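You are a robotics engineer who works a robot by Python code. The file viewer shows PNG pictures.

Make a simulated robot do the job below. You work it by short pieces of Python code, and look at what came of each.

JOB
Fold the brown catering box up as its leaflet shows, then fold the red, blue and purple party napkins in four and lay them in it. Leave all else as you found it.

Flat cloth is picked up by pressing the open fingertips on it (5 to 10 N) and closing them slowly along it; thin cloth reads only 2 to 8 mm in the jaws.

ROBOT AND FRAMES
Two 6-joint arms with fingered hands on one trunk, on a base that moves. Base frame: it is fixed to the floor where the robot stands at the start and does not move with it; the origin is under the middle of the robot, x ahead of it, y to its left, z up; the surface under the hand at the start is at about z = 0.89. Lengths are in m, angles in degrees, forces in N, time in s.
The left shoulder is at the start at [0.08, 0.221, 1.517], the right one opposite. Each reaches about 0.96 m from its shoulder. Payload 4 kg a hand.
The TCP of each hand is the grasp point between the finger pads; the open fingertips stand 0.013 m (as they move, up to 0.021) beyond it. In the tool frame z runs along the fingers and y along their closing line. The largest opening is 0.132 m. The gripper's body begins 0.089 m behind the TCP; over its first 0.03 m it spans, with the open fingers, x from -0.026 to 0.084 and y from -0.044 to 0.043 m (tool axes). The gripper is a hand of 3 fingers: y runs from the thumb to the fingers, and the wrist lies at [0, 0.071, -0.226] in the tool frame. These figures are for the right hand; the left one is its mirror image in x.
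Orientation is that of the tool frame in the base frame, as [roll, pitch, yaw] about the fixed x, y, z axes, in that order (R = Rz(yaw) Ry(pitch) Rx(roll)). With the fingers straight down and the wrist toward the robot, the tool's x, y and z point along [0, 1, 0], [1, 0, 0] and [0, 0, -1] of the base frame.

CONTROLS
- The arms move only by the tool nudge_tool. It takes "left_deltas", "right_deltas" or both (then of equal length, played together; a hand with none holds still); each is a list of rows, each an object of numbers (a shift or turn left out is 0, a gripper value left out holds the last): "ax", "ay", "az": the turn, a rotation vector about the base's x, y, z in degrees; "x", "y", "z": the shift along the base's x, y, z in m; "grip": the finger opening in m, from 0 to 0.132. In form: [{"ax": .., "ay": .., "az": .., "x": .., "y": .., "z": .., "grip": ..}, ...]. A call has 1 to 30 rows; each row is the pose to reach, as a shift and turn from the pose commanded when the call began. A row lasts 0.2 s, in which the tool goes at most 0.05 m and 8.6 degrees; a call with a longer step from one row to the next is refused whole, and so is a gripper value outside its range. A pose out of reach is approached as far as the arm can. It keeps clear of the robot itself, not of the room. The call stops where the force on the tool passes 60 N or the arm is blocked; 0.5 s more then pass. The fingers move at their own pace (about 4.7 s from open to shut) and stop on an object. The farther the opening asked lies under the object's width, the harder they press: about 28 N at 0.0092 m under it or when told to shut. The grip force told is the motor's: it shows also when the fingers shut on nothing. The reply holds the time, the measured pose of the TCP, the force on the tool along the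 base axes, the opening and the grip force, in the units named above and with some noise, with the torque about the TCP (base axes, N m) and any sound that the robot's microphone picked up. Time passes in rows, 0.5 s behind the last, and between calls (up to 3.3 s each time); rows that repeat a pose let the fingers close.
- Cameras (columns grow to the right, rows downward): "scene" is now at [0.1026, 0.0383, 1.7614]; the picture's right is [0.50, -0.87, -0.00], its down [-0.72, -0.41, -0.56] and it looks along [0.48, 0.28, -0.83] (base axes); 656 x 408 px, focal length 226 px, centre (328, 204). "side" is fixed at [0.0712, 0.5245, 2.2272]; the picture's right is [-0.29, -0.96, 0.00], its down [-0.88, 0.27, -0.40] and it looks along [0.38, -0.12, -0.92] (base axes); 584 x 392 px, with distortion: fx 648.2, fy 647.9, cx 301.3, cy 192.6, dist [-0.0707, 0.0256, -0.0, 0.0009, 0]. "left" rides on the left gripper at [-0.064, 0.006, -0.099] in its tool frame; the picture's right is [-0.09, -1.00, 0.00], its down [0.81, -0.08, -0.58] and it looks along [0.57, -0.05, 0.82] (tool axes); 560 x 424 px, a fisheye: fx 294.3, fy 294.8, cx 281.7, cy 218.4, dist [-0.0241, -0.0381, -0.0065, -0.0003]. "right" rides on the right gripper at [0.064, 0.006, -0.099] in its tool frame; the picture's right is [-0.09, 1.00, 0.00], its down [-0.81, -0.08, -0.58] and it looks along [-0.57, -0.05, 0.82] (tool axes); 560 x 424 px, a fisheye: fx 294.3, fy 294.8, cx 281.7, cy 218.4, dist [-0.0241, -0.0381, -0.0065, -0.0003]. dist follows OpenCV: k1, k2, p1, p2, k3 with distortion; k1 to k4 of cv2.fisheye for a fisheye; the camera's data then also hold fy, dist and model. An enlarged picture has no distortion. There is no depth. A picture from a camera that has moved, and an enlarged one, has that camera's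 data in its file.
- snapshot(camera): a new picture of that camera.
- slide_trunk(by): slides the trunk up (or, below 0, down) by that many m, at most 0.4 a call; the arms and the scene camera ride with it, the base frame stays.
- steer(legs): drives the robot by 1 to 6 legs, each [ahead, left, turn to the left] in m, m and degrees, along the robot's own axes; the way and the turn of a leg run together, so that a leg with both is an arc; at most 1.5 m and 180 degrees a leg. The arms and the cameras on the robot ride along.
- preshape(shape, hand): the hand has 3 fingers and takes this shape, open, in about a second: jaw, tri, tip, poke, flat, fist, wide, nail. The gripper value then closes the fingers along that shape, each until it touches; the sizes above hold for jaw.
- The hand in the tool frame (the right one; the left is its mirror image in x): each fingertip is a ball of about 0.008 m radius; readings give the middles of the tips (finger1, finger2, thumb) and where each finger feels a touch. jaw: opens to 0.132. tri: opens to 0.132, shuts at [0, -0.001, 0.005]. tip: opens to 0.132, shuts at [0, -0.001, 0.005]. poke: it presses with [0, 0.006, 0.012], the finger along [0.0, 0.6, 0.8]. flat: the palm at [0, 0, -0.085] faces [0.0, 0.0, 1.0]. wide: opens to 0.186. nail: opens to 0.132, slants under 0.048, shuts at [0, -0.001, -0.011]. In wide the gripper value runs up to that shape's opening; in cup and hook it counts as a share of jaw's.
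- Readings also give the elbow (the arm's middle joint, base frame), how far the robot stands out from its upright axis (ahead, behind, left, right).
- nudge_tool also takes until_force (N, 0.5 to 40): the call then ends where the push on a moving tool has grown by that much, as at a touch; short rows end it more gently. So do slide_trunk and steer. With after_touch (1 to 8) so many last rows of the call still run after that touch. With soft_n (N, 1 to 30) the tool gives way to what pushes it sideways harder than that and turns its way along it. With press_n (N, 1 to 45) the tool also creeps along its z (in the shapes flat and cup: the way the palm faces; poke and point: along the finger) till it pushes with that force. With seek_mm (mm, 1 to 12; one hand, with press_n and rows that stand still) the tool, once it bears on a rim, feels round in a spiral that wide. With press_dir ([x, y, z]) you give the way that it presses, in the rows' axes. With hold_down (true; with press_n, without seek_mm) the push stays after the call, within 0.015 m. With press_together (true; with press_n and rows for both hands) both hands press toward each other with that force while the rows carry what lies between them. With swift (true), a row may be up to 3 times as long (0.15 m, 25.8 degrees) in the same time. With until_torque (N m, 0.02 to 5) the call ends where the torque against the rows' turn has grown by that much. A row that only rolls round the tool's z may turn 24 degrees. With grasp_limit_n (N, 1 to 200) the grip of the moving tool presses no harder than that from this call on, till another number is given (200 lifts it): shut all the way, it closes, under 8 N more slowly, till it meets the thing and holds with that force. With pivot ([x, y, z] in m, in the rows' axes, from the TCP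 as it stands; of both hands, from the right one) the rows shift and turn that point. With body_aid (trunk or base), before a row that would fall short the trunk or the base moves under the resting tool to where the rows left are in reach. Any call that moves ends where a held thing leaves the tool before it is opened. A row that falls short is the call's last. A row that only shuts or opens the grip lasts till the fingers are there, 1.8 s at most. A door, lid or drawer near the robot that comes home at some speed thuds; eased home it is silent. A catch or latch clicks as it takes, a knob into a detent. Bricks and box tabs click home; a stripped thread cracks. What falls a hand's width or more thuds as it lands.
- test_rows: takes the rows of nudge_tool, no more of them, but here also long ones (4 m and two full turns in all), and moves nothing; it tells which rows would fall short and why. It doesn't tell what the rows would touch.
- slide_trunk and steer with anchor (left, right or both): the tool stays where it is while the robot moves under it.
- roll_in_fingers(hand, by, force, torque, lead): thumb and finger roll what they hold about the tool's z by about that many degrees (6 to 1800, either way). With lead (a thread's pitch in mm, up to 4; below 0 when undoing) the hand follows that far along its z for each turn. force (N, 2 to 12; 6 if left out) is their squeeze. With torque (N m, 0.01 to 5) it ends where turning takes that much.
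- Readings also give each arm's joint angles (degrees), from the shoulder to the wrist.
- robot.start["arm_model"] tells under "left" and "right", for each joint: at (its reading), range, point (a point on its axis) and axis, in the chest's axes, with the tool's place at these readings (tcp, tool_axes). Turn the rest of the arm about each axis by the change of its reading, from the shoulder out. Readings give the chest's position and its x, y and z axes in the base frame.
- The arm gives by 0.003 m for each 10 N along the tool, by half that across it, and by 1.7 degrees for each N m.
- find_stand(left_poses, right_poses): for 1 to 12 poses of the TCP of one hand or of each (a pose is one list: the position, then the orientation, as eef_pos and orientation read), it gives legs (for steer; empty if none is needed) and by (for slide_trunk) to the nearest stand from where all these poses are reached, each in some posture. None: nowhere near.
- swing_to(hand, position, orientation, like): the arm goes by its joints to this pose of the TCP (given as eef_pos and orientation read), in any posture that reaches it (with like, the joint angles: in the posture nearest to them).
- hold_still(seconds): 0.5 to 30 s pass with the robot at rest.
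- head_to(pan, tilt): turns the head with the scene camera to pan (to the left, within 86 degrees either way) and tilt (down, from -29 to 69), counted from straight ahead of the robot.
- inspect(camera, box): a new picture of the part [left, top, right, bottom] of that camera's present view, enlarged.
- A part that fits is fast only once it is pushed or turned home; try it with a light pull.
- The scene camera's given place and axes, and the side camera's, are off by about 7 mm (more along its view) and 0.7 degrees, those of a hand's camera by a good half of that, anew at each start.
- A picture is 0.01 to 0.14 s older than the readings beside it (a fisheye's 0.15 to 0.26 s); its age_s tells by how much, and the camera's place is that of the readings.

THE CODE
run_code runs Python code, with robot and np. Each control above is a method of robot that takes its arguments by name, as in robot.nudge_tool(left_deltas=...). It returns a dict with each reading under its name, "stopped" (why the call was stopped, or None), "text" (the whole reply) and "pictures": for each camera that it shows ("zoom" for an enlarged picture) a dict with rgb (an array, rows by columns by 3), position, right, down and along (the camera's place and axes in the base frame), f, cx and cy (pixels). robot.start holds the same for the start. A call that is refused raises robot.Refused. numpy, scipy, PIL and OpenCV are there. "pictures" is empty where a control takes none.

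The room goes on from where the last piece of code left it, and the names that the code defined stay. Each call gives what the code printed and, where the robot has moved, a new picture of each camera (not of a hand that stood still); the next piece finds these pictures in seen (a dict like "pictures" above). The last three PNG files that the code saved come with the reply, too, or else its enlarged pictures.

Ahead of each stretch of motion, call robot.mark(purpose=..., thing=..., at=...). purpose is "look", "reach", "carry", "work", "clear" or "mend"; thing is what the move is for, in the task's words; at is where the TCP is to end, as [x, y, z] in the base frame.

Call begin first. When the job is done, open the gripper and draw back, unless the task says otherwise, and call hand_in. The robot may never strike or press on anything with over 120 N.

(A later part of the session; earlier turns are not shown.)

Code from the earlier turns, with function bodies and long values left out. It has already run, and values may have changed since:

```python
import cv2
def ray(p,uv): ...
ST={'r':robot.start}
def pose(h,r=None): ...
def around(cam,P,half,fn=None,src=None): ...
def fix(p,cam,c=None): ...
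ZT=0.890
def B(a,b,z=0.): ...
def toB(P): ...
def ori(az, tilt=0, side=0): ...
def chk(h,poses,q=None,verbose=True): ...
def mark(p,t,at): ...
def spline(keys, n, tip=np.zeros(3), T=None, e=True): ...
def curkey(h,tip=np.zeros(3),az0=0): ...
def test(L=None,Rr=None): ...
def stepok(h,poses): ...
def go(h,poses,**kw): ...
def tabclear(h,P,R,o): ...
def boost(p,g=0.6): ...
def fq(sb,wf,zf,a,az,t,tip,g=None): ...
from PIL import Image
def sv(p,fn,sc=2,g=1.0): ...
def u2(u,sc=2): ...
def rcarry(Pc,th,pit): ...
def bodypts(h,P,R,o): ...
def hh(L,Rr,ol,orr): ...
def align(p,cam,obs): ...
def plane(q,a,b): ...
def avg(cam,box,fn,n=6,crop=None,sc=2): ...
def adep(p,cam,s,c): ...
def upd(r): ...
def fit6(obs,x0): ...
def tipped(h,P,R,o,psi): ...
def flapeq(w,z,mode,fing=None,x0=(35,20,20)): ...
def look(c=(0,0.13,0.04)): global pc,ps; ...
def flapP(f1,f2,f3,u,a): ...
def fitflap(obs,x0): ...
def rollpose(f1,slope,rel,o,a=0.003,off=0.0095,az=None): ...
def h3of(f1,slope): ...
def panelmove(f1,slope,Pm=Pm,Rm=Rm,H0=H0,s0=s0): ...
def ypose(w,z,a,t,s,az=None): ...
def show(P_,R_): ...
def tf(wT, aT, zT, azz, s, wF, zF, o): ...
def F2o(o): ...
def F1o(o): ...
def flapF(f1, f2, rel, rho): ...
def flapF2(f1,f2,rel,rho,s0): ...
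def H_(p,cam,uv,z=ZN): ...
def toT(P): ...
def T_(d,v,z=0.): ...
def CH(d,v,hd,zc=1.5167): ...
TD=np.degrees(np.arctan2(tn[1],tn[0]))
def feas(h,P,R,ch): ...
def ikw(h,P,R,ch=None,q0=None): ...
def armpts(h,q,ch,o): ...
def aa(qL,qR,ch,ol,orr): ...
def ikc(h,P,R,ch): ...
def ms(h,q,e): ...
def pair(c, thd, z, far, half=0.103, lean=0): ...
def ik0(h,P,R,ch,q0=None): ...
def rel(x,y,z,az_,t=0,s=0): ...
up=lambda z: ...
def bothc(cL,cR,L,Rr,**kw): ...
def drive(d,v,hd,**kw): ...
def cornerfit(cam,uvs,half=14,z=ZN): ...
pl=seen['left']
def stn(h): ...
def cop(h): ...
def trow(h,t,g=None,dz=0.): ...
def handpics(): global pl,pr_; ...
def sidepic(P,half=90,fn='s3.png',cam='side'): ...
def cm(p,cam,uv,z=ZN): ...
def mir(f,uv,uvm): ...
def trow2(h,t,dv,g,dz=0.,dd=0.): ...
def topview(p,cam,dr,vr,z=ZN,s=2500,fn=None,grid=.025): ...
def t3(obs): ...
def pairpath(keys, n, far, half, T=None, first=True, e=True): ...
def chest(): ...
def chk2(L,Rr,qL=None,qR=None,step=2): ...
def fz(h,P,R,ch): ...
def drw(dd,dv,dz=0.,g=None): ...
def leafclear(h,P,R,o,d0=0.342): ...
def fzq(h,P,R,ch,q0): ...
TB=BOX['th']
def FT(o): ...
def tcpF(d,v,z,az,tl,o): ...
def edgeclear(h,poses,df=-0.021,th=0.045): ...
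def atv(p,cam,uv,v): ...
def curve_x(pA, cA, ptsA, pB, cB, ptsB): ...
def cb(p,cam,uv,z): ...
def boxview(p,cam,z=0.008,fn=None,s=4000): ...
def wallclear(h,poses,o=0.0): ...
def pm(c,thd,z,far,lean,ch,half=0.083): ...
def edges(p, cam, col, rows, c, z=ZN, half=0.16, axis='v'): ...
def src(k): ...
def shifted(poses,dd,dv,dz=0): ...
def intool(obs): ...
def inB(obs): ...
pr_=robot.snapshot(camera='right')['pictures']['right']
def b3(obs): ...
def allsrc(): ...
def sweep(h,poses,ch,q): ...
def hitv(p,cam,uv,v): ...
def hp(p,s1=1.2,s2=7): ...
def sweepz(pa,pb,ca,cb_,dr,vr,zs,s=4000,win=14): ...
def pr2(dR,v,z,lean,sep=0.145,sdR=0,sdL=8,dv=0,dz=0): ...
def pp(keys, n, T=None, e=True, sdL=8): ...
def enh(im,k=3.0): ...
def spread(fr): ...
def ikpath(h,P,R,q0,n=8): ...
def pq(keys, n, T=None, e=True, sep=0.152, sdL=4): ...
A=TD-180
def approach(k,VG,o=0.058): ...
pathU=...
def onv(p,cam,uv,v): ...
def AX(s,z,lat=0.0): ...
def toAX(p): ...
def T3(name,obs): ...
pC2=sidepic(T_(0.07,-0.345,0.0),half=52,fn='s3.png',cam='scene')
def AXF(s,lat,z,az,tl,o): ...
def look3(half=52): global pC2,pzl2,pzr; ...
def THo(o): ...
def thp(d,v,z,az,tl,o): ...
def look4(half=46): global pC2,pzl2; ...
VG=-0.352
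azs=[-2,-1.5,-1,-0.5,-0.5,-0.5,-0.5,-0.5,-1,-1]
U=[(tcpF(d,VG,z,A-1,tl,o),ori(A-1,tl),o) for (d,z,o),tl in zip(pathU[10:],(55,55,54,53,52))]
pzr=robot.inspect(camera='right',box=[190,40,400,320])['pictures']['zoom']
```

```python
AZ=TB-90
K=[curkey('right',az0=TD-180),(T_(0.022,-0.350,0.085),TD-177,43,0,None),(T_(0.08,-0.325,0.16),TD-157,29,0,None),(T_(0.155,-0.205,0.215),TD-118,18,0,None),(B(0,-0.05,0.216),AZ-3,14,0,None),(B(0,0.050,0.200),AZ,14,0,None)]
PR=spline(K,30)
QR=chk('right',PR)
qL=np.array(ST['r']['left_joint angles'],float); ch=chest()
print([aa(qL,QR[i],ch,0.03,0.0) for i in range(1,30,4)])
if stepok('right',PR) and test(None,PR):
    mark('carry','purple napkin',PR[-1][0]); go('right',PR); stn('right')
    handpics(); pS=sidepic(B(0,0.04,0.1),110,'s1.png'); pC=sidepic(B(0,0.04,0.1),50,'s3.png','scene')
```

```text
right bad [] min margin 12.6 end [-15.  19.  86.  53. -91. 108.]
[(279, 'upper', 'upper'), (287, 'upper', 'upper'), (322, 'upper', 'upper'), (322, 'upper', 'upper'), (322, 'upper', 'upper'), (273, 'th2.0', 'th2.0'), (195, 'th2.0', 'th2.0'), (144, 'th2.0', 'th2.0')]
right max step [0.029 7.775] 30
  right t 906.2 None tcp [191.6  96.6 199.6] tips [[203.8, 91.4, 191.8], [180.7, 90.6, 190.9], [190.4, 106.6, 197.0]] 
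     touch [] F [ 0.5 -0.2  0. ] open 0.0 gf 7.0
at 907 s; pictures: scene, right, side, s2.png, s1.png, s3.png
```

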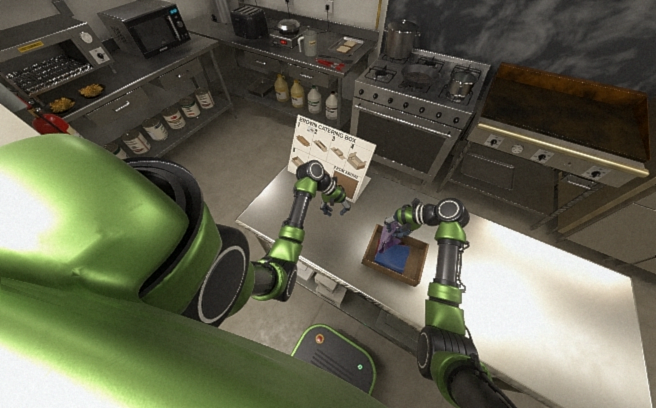

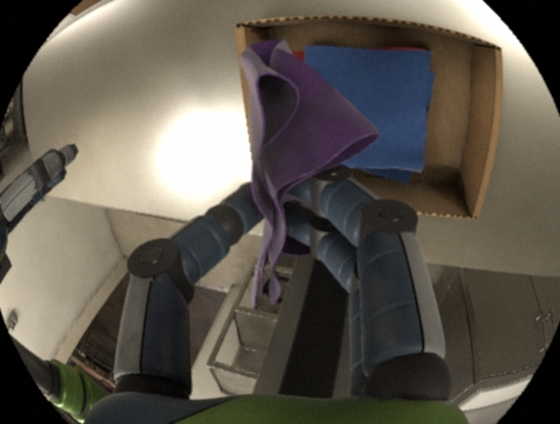

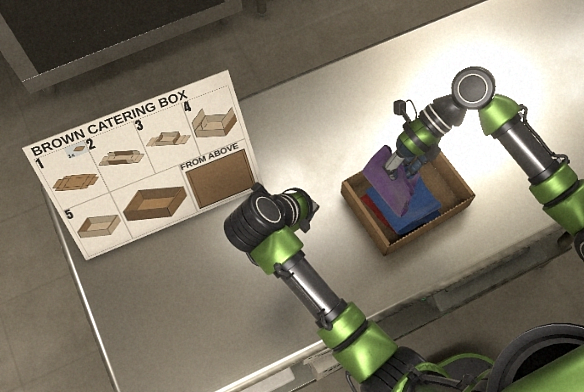

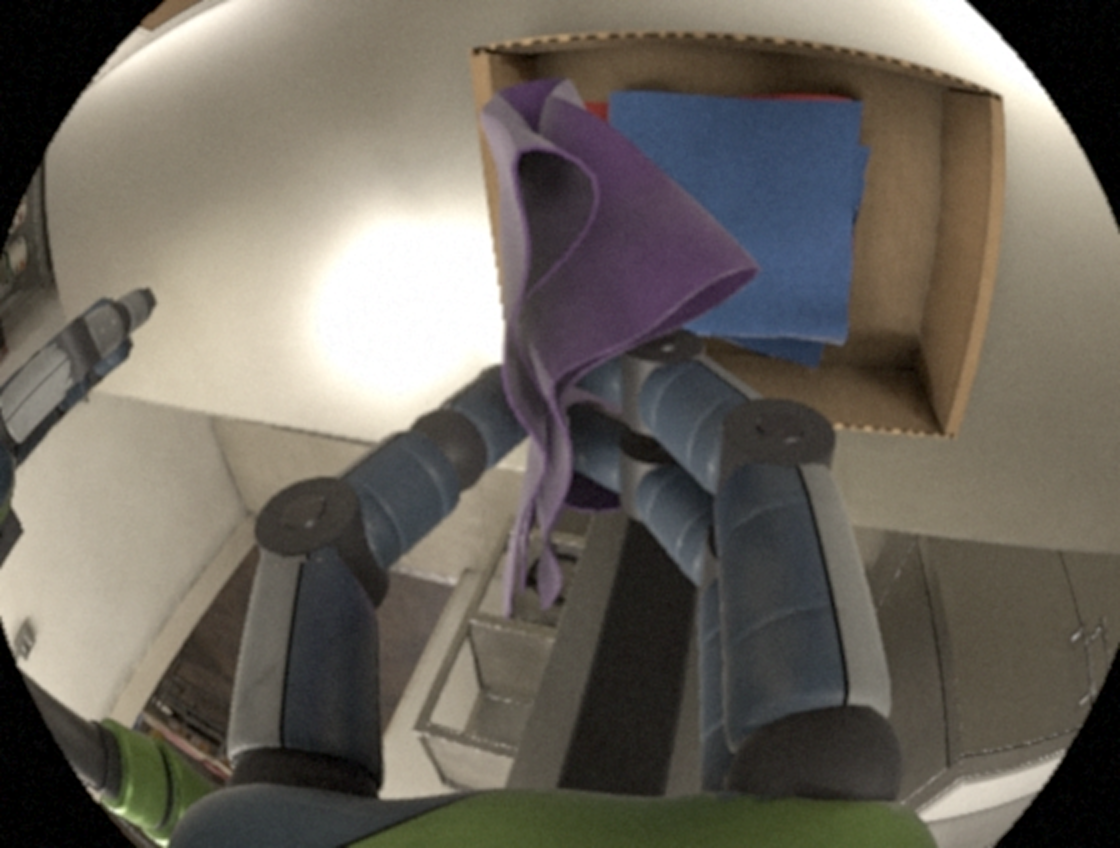

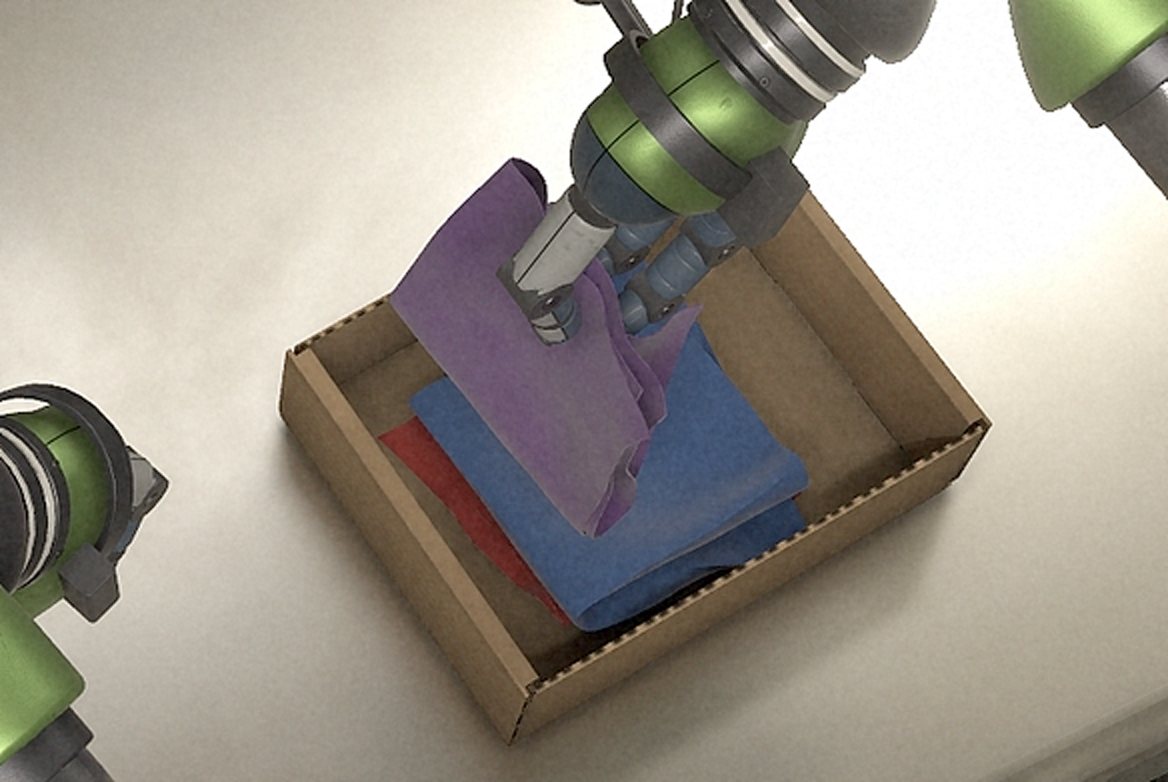

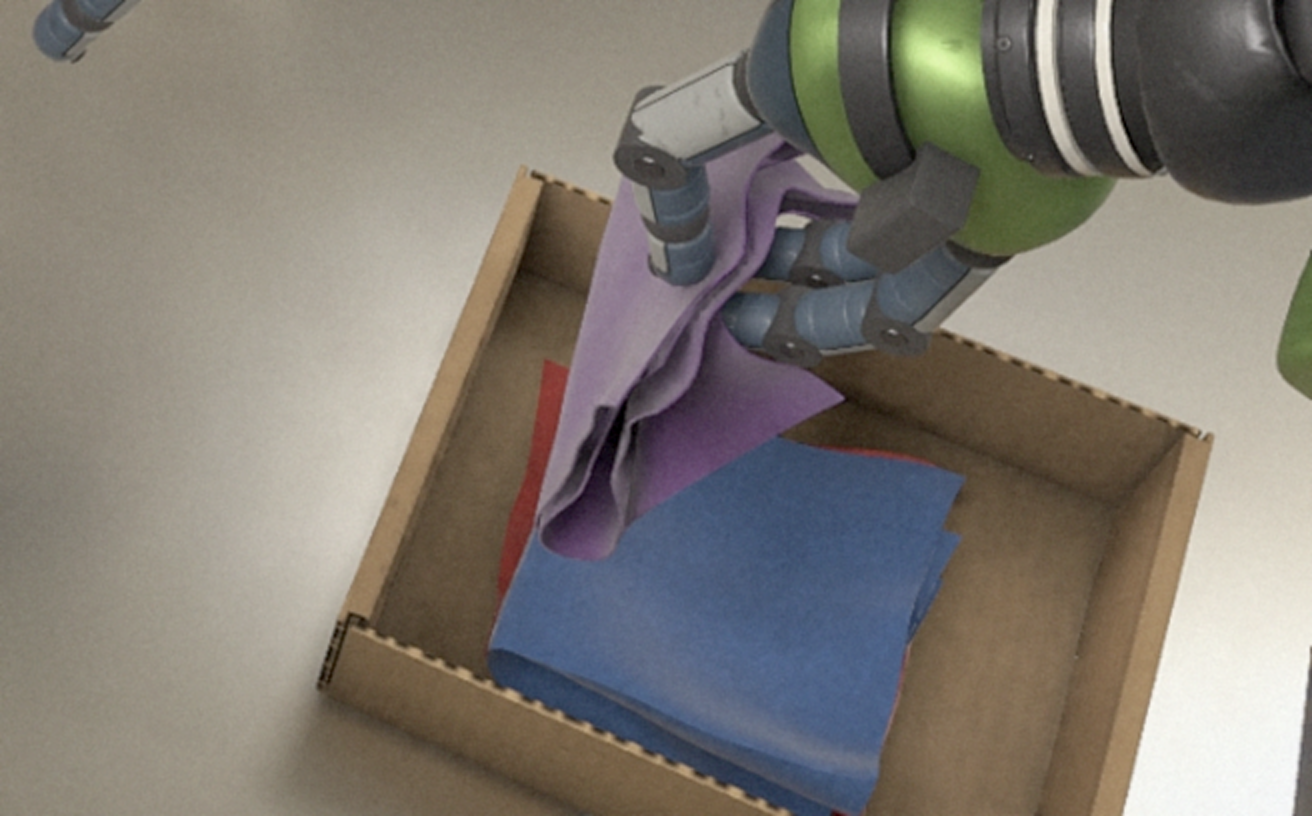

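```python
print('near bottom',b3([(pS,'side',(594,537)),(pC,'scene',(560,553))]))
print('far bottom',b3([(pS,'side',(391,296)),(pr_,'right',(510,92))]))
print('finger-side hem corner',b3([(pS,'side',(701,305)),(pC,'scene',(846,399))]))
print('blue near left',b3([(pS,'side',(578,618)),(pC,'scene',(489,660))]))
print('blue far left',b3([(pS,'side',(412,396)),(pr_,'right',(610,92))]))
print('blue near right',b3([(pS,'side',(808,480)),(pC,'scene',(876,775)),(pr_,'right',(845,340))]))
print('blue far right',b3([(pC,'scene',(963,477)),(pr_,'right',(862,101))]))
print('rim far left',b3([(pS,'side',(292,352)),(pC,'scene',(526,168)),(pr_,'right',(476,50))]))
print('tcp',1000*toB(pose('right')[0]))
for tl in (10,20,25,30,35,40):
    print(tl,[(b,[wallclear('right',[(B(0,b/1000,z/1000),ori(AZ,tl),0.0)])[0][0] for z in (55,65,75)]) for b in (-10,-20,-30,-40)])
```

```text
near bottom (array([-50.5,  62. ,  89.3]), [[0.0, -2.4], [-2.3, 2.0]])
far bottom (array([ 67.5,  80.5, 115. ]), [[4.4, 2.8], [-3.8, -4.6]])
finger-side hem corner (array([-19.5,   8.3, 186.6]), [[-0.0, -0.6], [-0.8, 0.8]])
blue near left (array([-62.5,  67.5,  25.9]), [[-0.1, 3.3], [3.6, -2.5]])
blue far left (array([60.7, 65.1, 14.1]), [[1.0, 0.5], [-0.7, -0.6]])
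blue near right (array([-57.5, -49.9,  34.2]), [[-2.9, -13.5], [-6.7, 14.2], [-2.9, 1.1]])
blue far right (array([ 63.3, -54.8,  21.4]), [[1.9, 0.5], [-1.3, 0.0]])
rim far left (array([ 87.9, 111.7,  62.5]), [[1.6, -0.6], [-0.3, 4.3], [-3.0, -2.0]])
tcp [ -0.2265  50.4041 199.6   ]
10 [(-10, [41, 46, 52]), (-20, [32, 38, 45]), (-30, [24, 31, 37]), (-40, [17, 23, 30])]
20 [(-10, [33, 37, 43]), (-20, [24, 29, 35]), (-30, [15, 21, 29]), (-40, [7, 15, 22])]
25 [(-10, [30, 33, 38]), (-20, [20, 24, 30]), (-30, [11, 16, 24]), (-40, [2, 10, 18])]
30 [(-10, [26, 29, 34]), (-20, [17, 20, 26]), (-30, [7, 12, 19]), (-40, [-2, 5, 14])]
35 [(-10, [21, 26, 30]), (-20, [13, 17, 22]), (-30, [4, 8, 14]), (-40, [-4, 0, 9])]
40 [(-10, [17, 22, 27]), (-20, [8, 13, 18]), (-30, [0, 5, 10]), (-40, [-9, -4, 4])]
at 907 s; pictures: none, as the robot has not moved
```

```python
pzl=around('left',B(0,0.06,0.12),85,None,src=pl)
Image.fromarray(cv2.resize(boost(pzl,0.7),None,fx=2,fy=2,interpolation=cv2.INTER_CUBIC)).save('s1.png')
Image.fromarray(cv2.resize(boost(pl,0.8),None,fx=2,fy=2,interpolation=cv2.INTER_CUBIC)).save('s2.png')
```

```text
at 907 s; pictures: s1.png, s2.png
```

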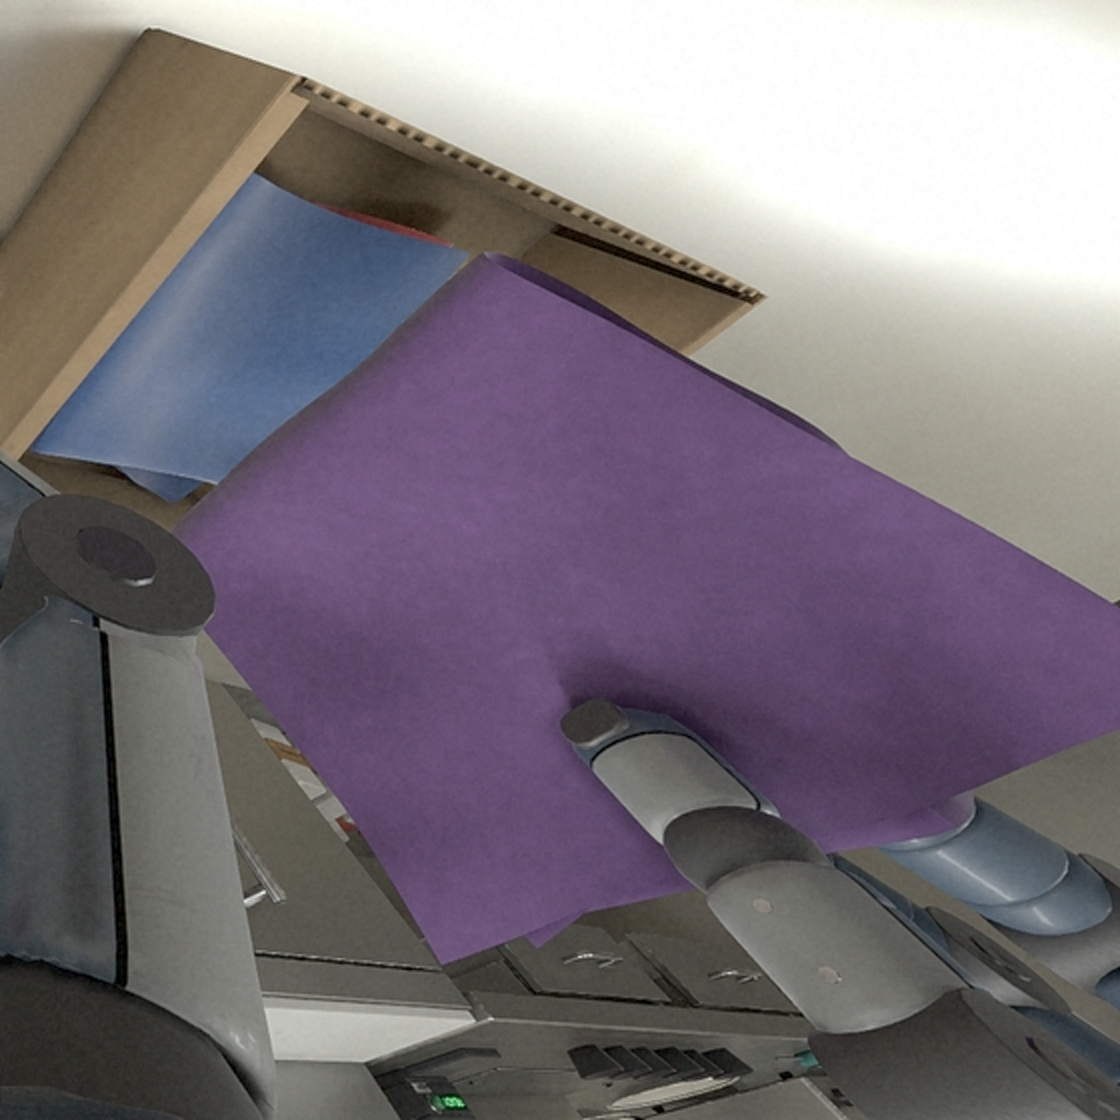

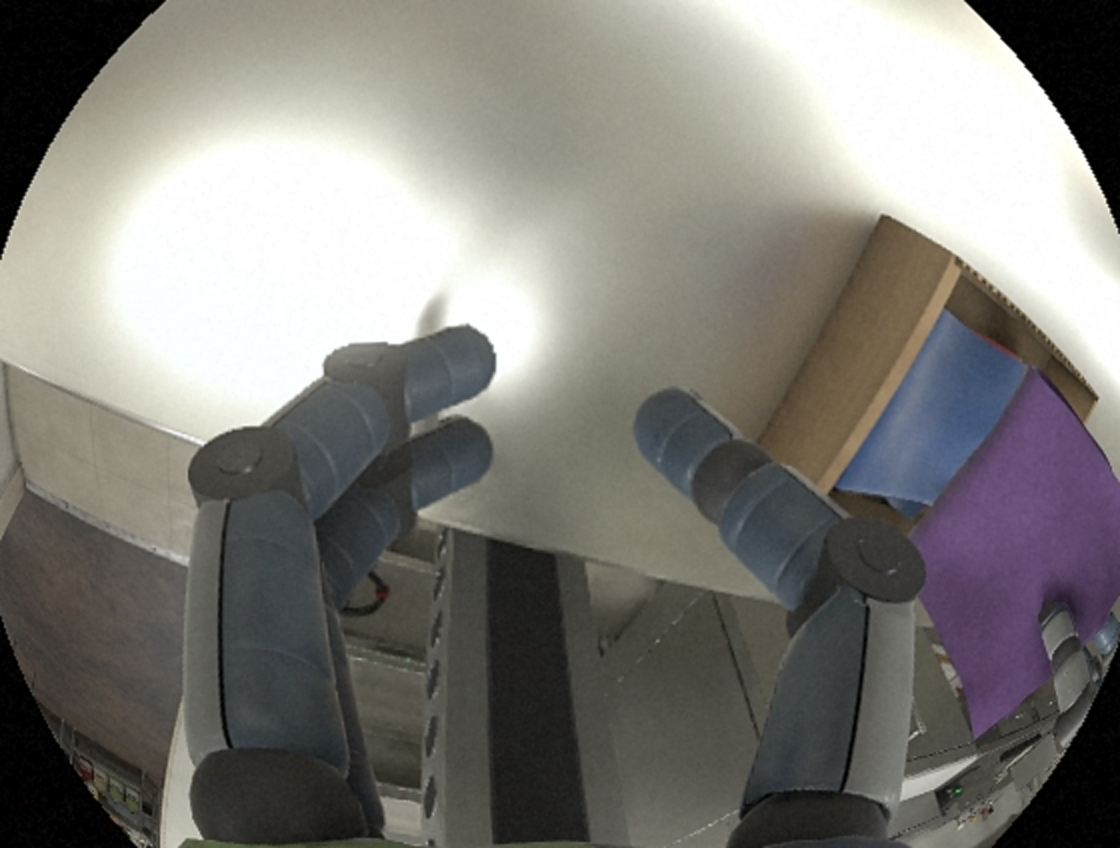

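```python
print('far bottom',b3([(pS,'side',(391,296)),(pzl,'left',(484,254))]))
print('near top',b3([(pS,'side',(648,437)),(pzl,'left',(443,963)),(pC,'scene',(597,407))]))
print('near top',b3([(pr_,'right',(510,614)),(pzl,'left',(443,963))]))
def onb(p,cam,uv,b):
    o,d=ray(fix(p,cam),u2(uv)); o2=toB(o); d2=toB(o+d)-o2; t=(b-o2[1])/d2[1]; return (1000*(o2+t*d2)).round(1)
for uv in ((484,254),(330,385),(178,522)): print(uv,[onb(pzl,'left',uv,b).tolist() for b in (0.06,0.07,0.08)])
```

```text
far bottom (array([ 68.2,  81.6, 113.9]), [[0.8, 4.0], [8.7, -3.6]])
near top (array([-61.5,  68.5, 212.6]), [[-2.3, 4.4], [-8.1, 0.0], [10.4, -4.4]])
near top (array([-61.7,  64.5, 211.5]), [[-1.0, 3.0], [-1.5, -4.8]])
(484, 254) [[66.2, 60.0, 99.1], [66.5, 70.0, 105.5], [66.7, 80.0, 111.9]]
(330, 385) [[19.8, 60.0, 95.6], [21.9, 70.0, 102.2], [24.0, 80.0, 108.8]]
(178, 522) [[-42.1, 60.0, 93.1], [-37.5, 70.0, 99.8], [-32.9, 80.0, 106.4]]
at 907 s; pictures: none, as the robot has not moved
```

```python
K=[curkey('right',az0=AZ),(B(0,0.043,0.158),AZ-2,14,-6,None),(B(0,0.036,0.124),AZ-3,17,-7,None),(B(0,0.014,0.100),AZ-2,23,-5,None),(B(0,-0.008,0.078),AZ-1,28,-2,None),(B(0,-0.023,0.057),AZ,30,0,None)]
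PR=spline(K,22,T=[0,4,7.5,12,17,22])
print(wallclear('right',PR)[-6:]); chk('right',PR)
if min(c[0] for c in wallclear('right',PR))>=5 and stepok('right',PR) and test(None,PR):
    mark('carry','purple napkin',PR[-1][0]); go('right',PR); stn('right')
    handpics(); pS=sidepic(B(0,0.02,0.05),110,'s1.png'); pC=sidepic(B(0,0.02,0.05),50,'s3.png','scene')
```

```text
[(32, 'f12.0'), (26, 'f12.0'), (22, 'f12.0'), (19, 'f12.0'), (16, 'f12.0'), (15, 'f12.0')]
right bad [] min margin 23.6 end [ -1.  22.  50.  70. -88.  72.]
right max step [0.012 1.992] 22
  right t 911.4 None tcp [199.2  23.6  56.9] tips [[211.1, 20.7, 47.6], [188.1, 20.0, 47.3], [198.0, 33.9, 57.1]] 
     touch [] F [ 0.8  0.5 -0.1] open 0.0 gf 7.1
at 912 s; pictures: scene, right, side, s2.png, s1.png, s3.png
```

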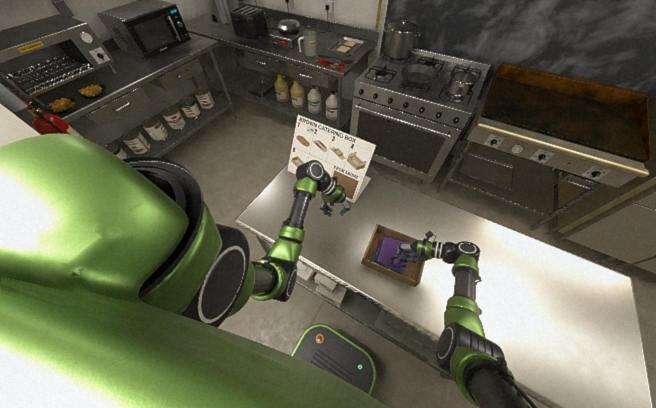

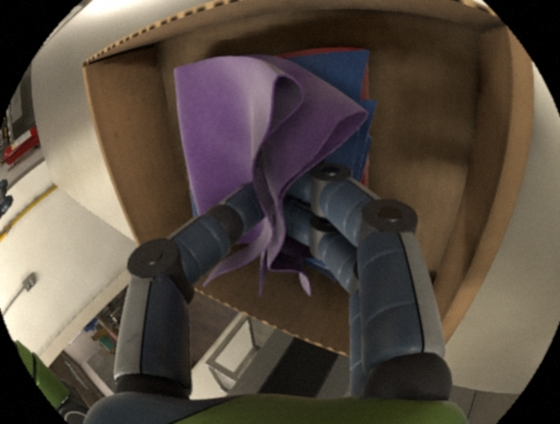

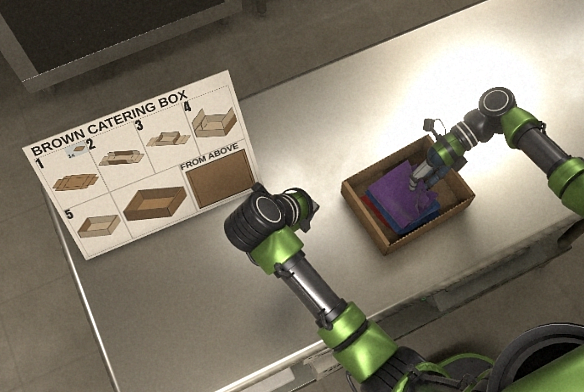

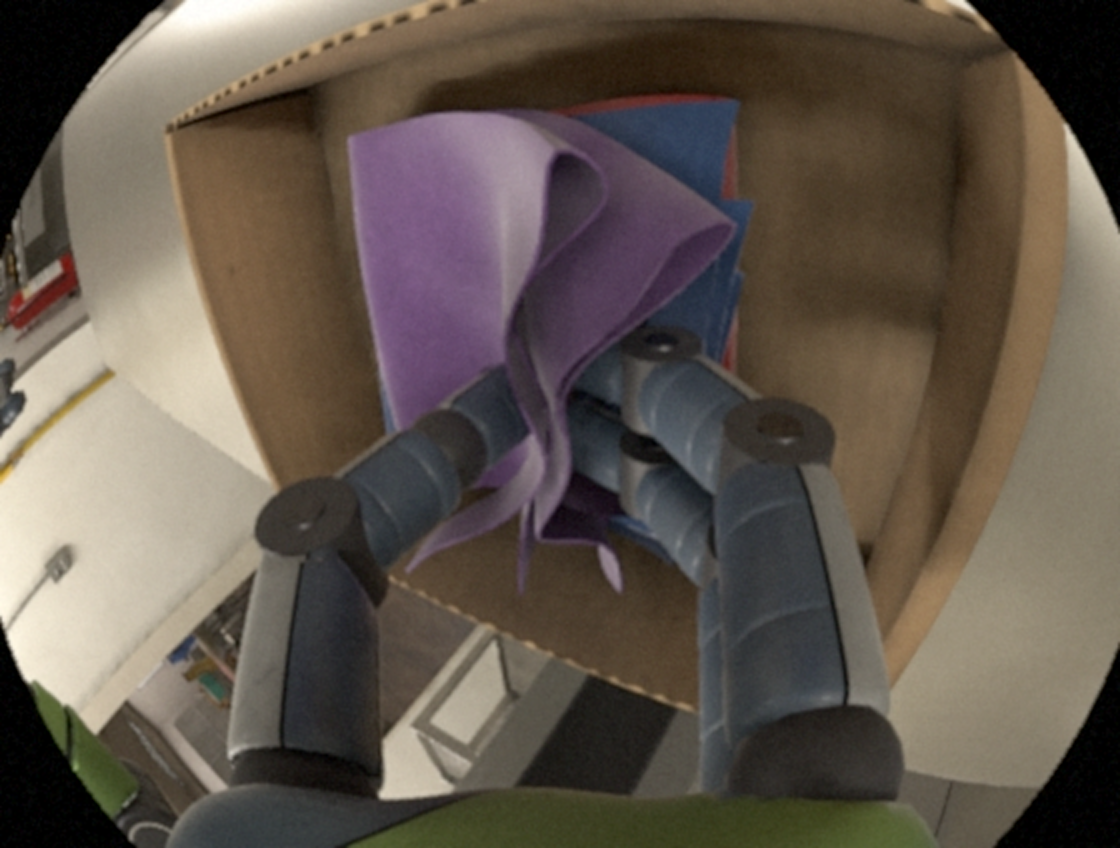

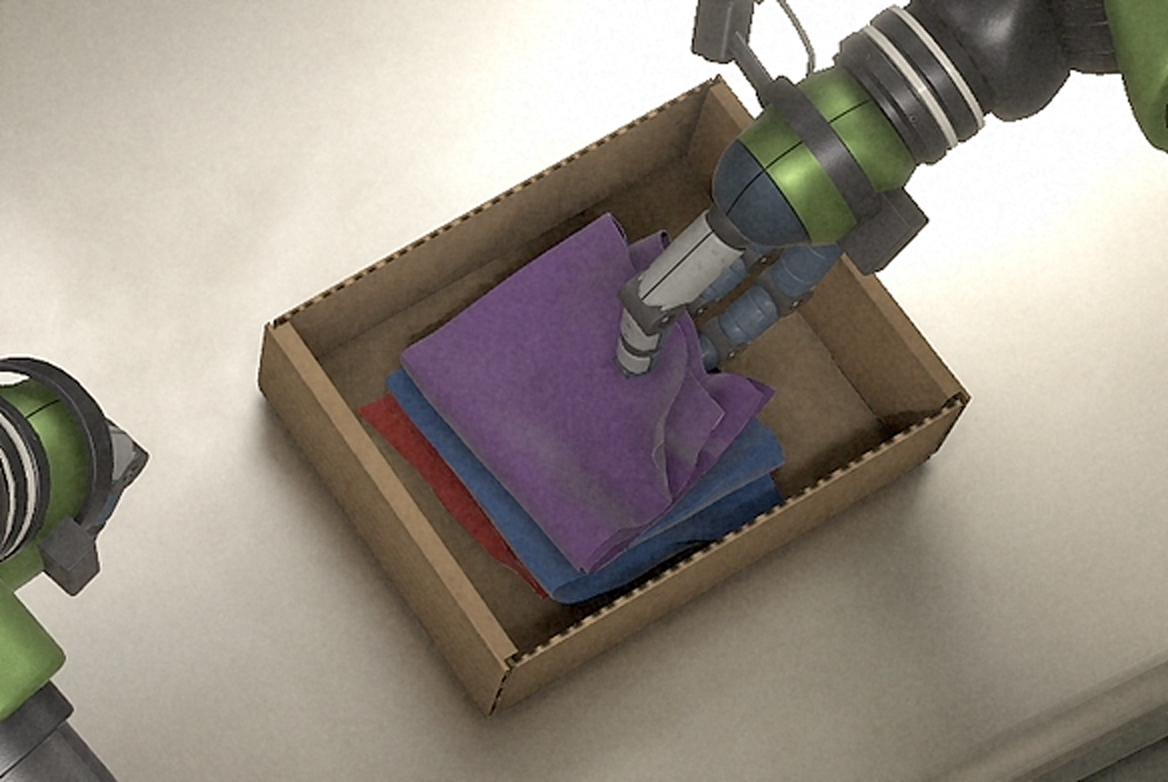

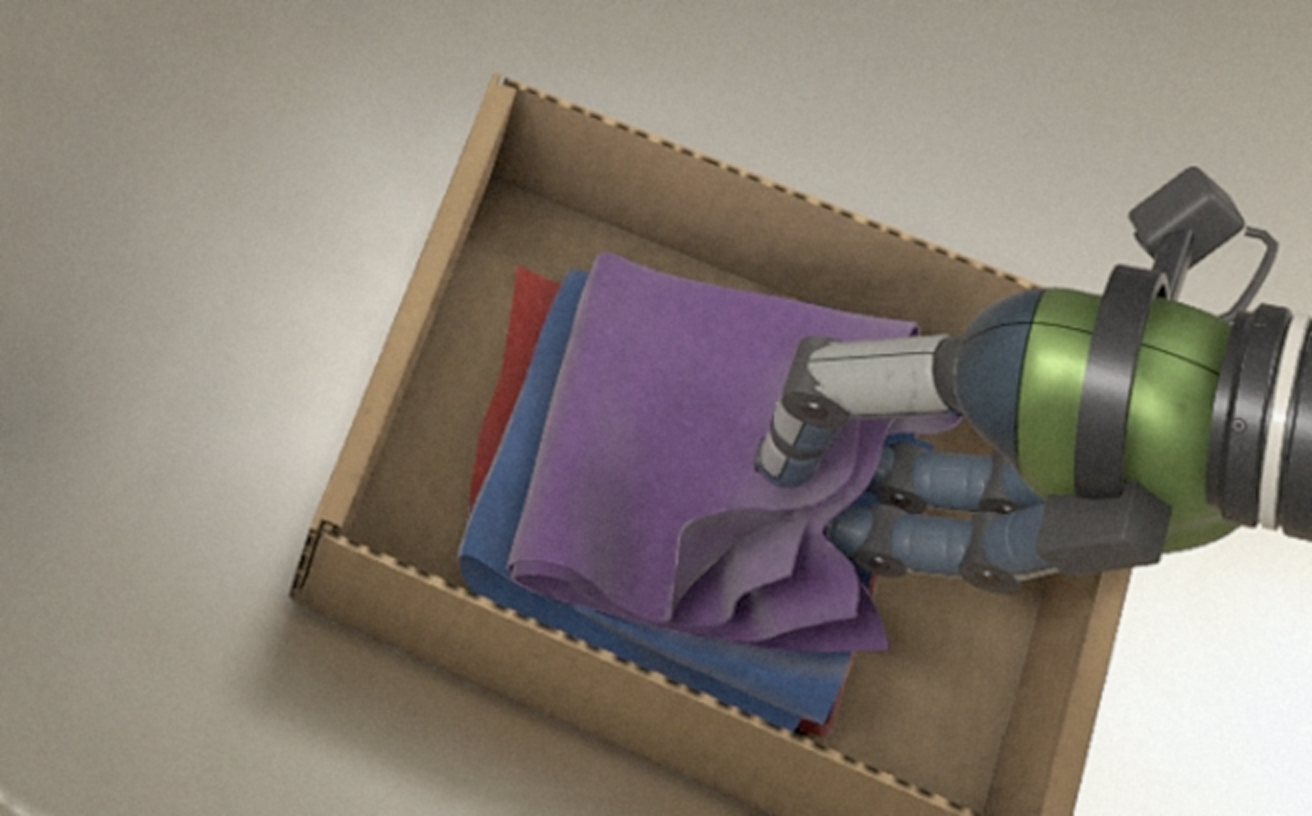

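```python
print('top corner',b3([(pS,'side',(655,438)),(pC,'scene',(683,525)),(pr_,'right',(410,572))]))
print('2nd corner',b3([(pS,'side',(724,413)),(pC,'scene',(791,577)),(pr_,'right',(520,593))]))
print('3rd corner',b3([(pC,'scene',(856,617)),(pr_,'right',(620,592))]))
print('bend',b3([(pS,'side',(672,505)),(pC,'scene',(671,615))]))
print('near left',b3([(pS,'side',(583,572)),(pC,'scene',(509,570))]))
print('far left',b3([(pS,'side',(400,355)),(pC,'scene',(600,255)),(pr_,'right',(350,138))]))
pzl=around('left',B(-0.02,-0.0,0.06),45,None,src=pl)
Image.fromarray(cv2.resize(boost(pzl,0.7),None,fx=2,fy=2,interpolation=cv2.INTER_CUBIC)).save('s1.png')
```

```text
top corner (array([-44.2,  12.9,  80.8]), [[6.3, 6.2], [5.2, -4.6], [-5.8, -7.5]])
2nd corner (array([-44.9, -20.2,  73.6]), [[1.9, 0.1], [-1.2, -1.2], [-0.7, -1.7]])
3rd corner (array([-44.5, -43.1,  63.4]), [[0.2, 0.3], [-0.6, -0.5]])
bend (array([-55.2,   5.4,  32.7]), [[0.1, -3.7], [-4.3, 2.7]])
near left (array([-61.4,  54.9,  33. ]), [[-0.1, -0.6], [-0.8, 0.4]])
far left (array([61.1, 60.7, 23. ]), [[2.1, 0.5], [-1.9, 0.3], [-1.2, -2.5]])
at 912 s; pictures: s1.png
```

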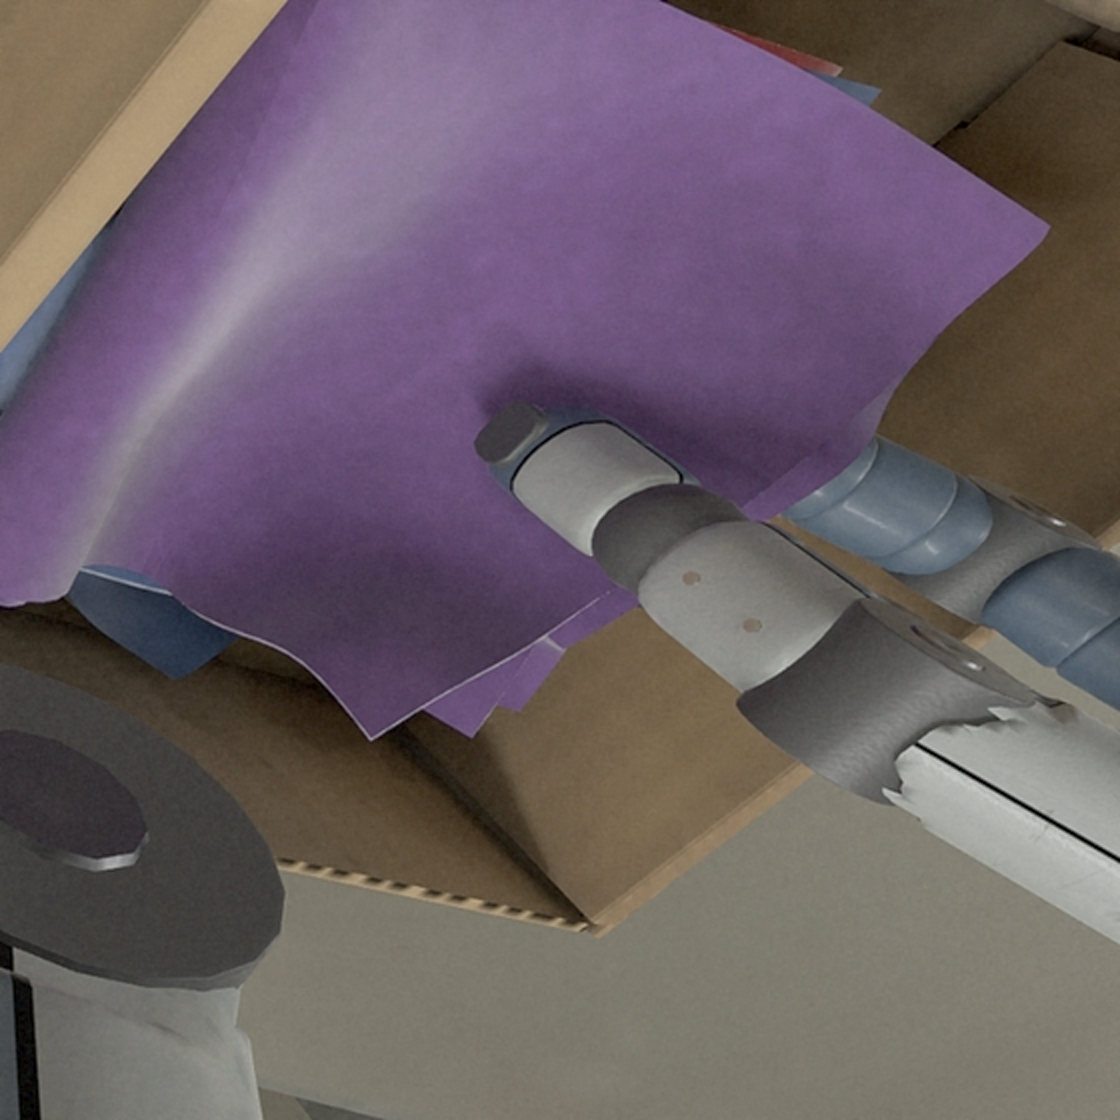

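```python
def BF(a,b,z,az,tl,o):
    R=ori(az,tl); return (B(a/1000,b/1000,z/1000)-R@FT(o),R,o)
P,R=pose('right'); print(1000*toB(P+R@FT(0)))
path=[(0,-28,49,4,34,0.0),(0,-29,50,8,38,0.0),(0,-29.5,49.5,10,38,0.007),(0,-30,48,10,36,0.013),(0,-32,47,9,32,0.019),(0,-36,46,7,27,0.024)]
PR=[BF(a,b,z,AZ+y,tl,o) for a,b,z,y,tl,o in path]
print(wallclear('right',PR)); chk('right',PR)
path2=[(0,-44,45,5,21,0.024),(0,-53,45,3,15,0.024),(0,-62,46,1,9,0.024),(0,-69,49,0,4,0.024),(0,-72,56,0,1,0.024),(0,-72,70,0,0,0.024),(0,-72,90,0,0,0.024)]
P2=[BF(a,b,z,AZ+y,tl,o) for a,b,z,y,tl,o in path2]
print(wallclear('right',P2)); chk('right',PR+P2)
```

```text
[  0.0626 -27.5342  48.5933]
[(10, 'f22.2'), (6, 'f22.2'), (7, 'f22.2'), (10, 'f22.2'), (13, 'f22.0'), (14, 'f22.0')]
right bad [(2, np.float64(0.001))] min margin 10.1 end [ -2.  25.  47.  65. -92.  70.]
[(13, 'f22.0'), (12, 'f21.8'), (10, 'f21.6'), (8, 'f21.2'), (10, 'f11.0'), (18, 'f20.8'), (31, 'f10.2')]
right bad [(2, np.float64(0.001))] min margin 10.1 end [ -9.  17.  75.  40. -89.  95.]
at 912 s; pictures: none, as the robot has not moved
```

```python
path=[(0,-28,50,3,34,0.0),(0,-29,51,6,37,0.0),(0,-29.5,50.5,7,37,0.007),(0,-30,49,7,35,0.013),(0,-32,47.5,6.5,32,0.019),(0,-36,46,5.5,27,0.024)]
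PR=[BF(a,b,z,AZ+y,tl,o) for a,b,z,y,tl,o in path]
print(wallclear('right',PR)); chk('right',PR)
if stepok('right',PR) and test(None,PR):
    mark('clear','purple napkin',PR[-1][0]); go('right',PR); stn('right')
    handpics(); pS=sidepic(B(0,0.02,0.05),110,'s1.png'); pC=sidepic(B(0,0.02,0.05),50,'s3.png','scene')
```

```text
[(11, 'f22.2'), (7, 'f22.2'), (9, 'f22.2'), (12, 'f22.0'), (13, 'f22.0'), (15, 'f22.0')]
right bad [] min margin 19.5 end [ -2.  24.  49.  65. -91.  71.]
right max step [0.003 5.258] 6
  right t 913.4 None tcp [197.1  26.4  60.4] tips [[212.0, 14.4, 46.6], [188.4, 9.4, 47.2], [192.7, 45.9, 67.2]] 
     touch [] F [0.7 0.1 0. ] open 0.0235 gf 0.1
at 914 s; pictures: scene, right, side, s2.png, s1.png, s3.png
```

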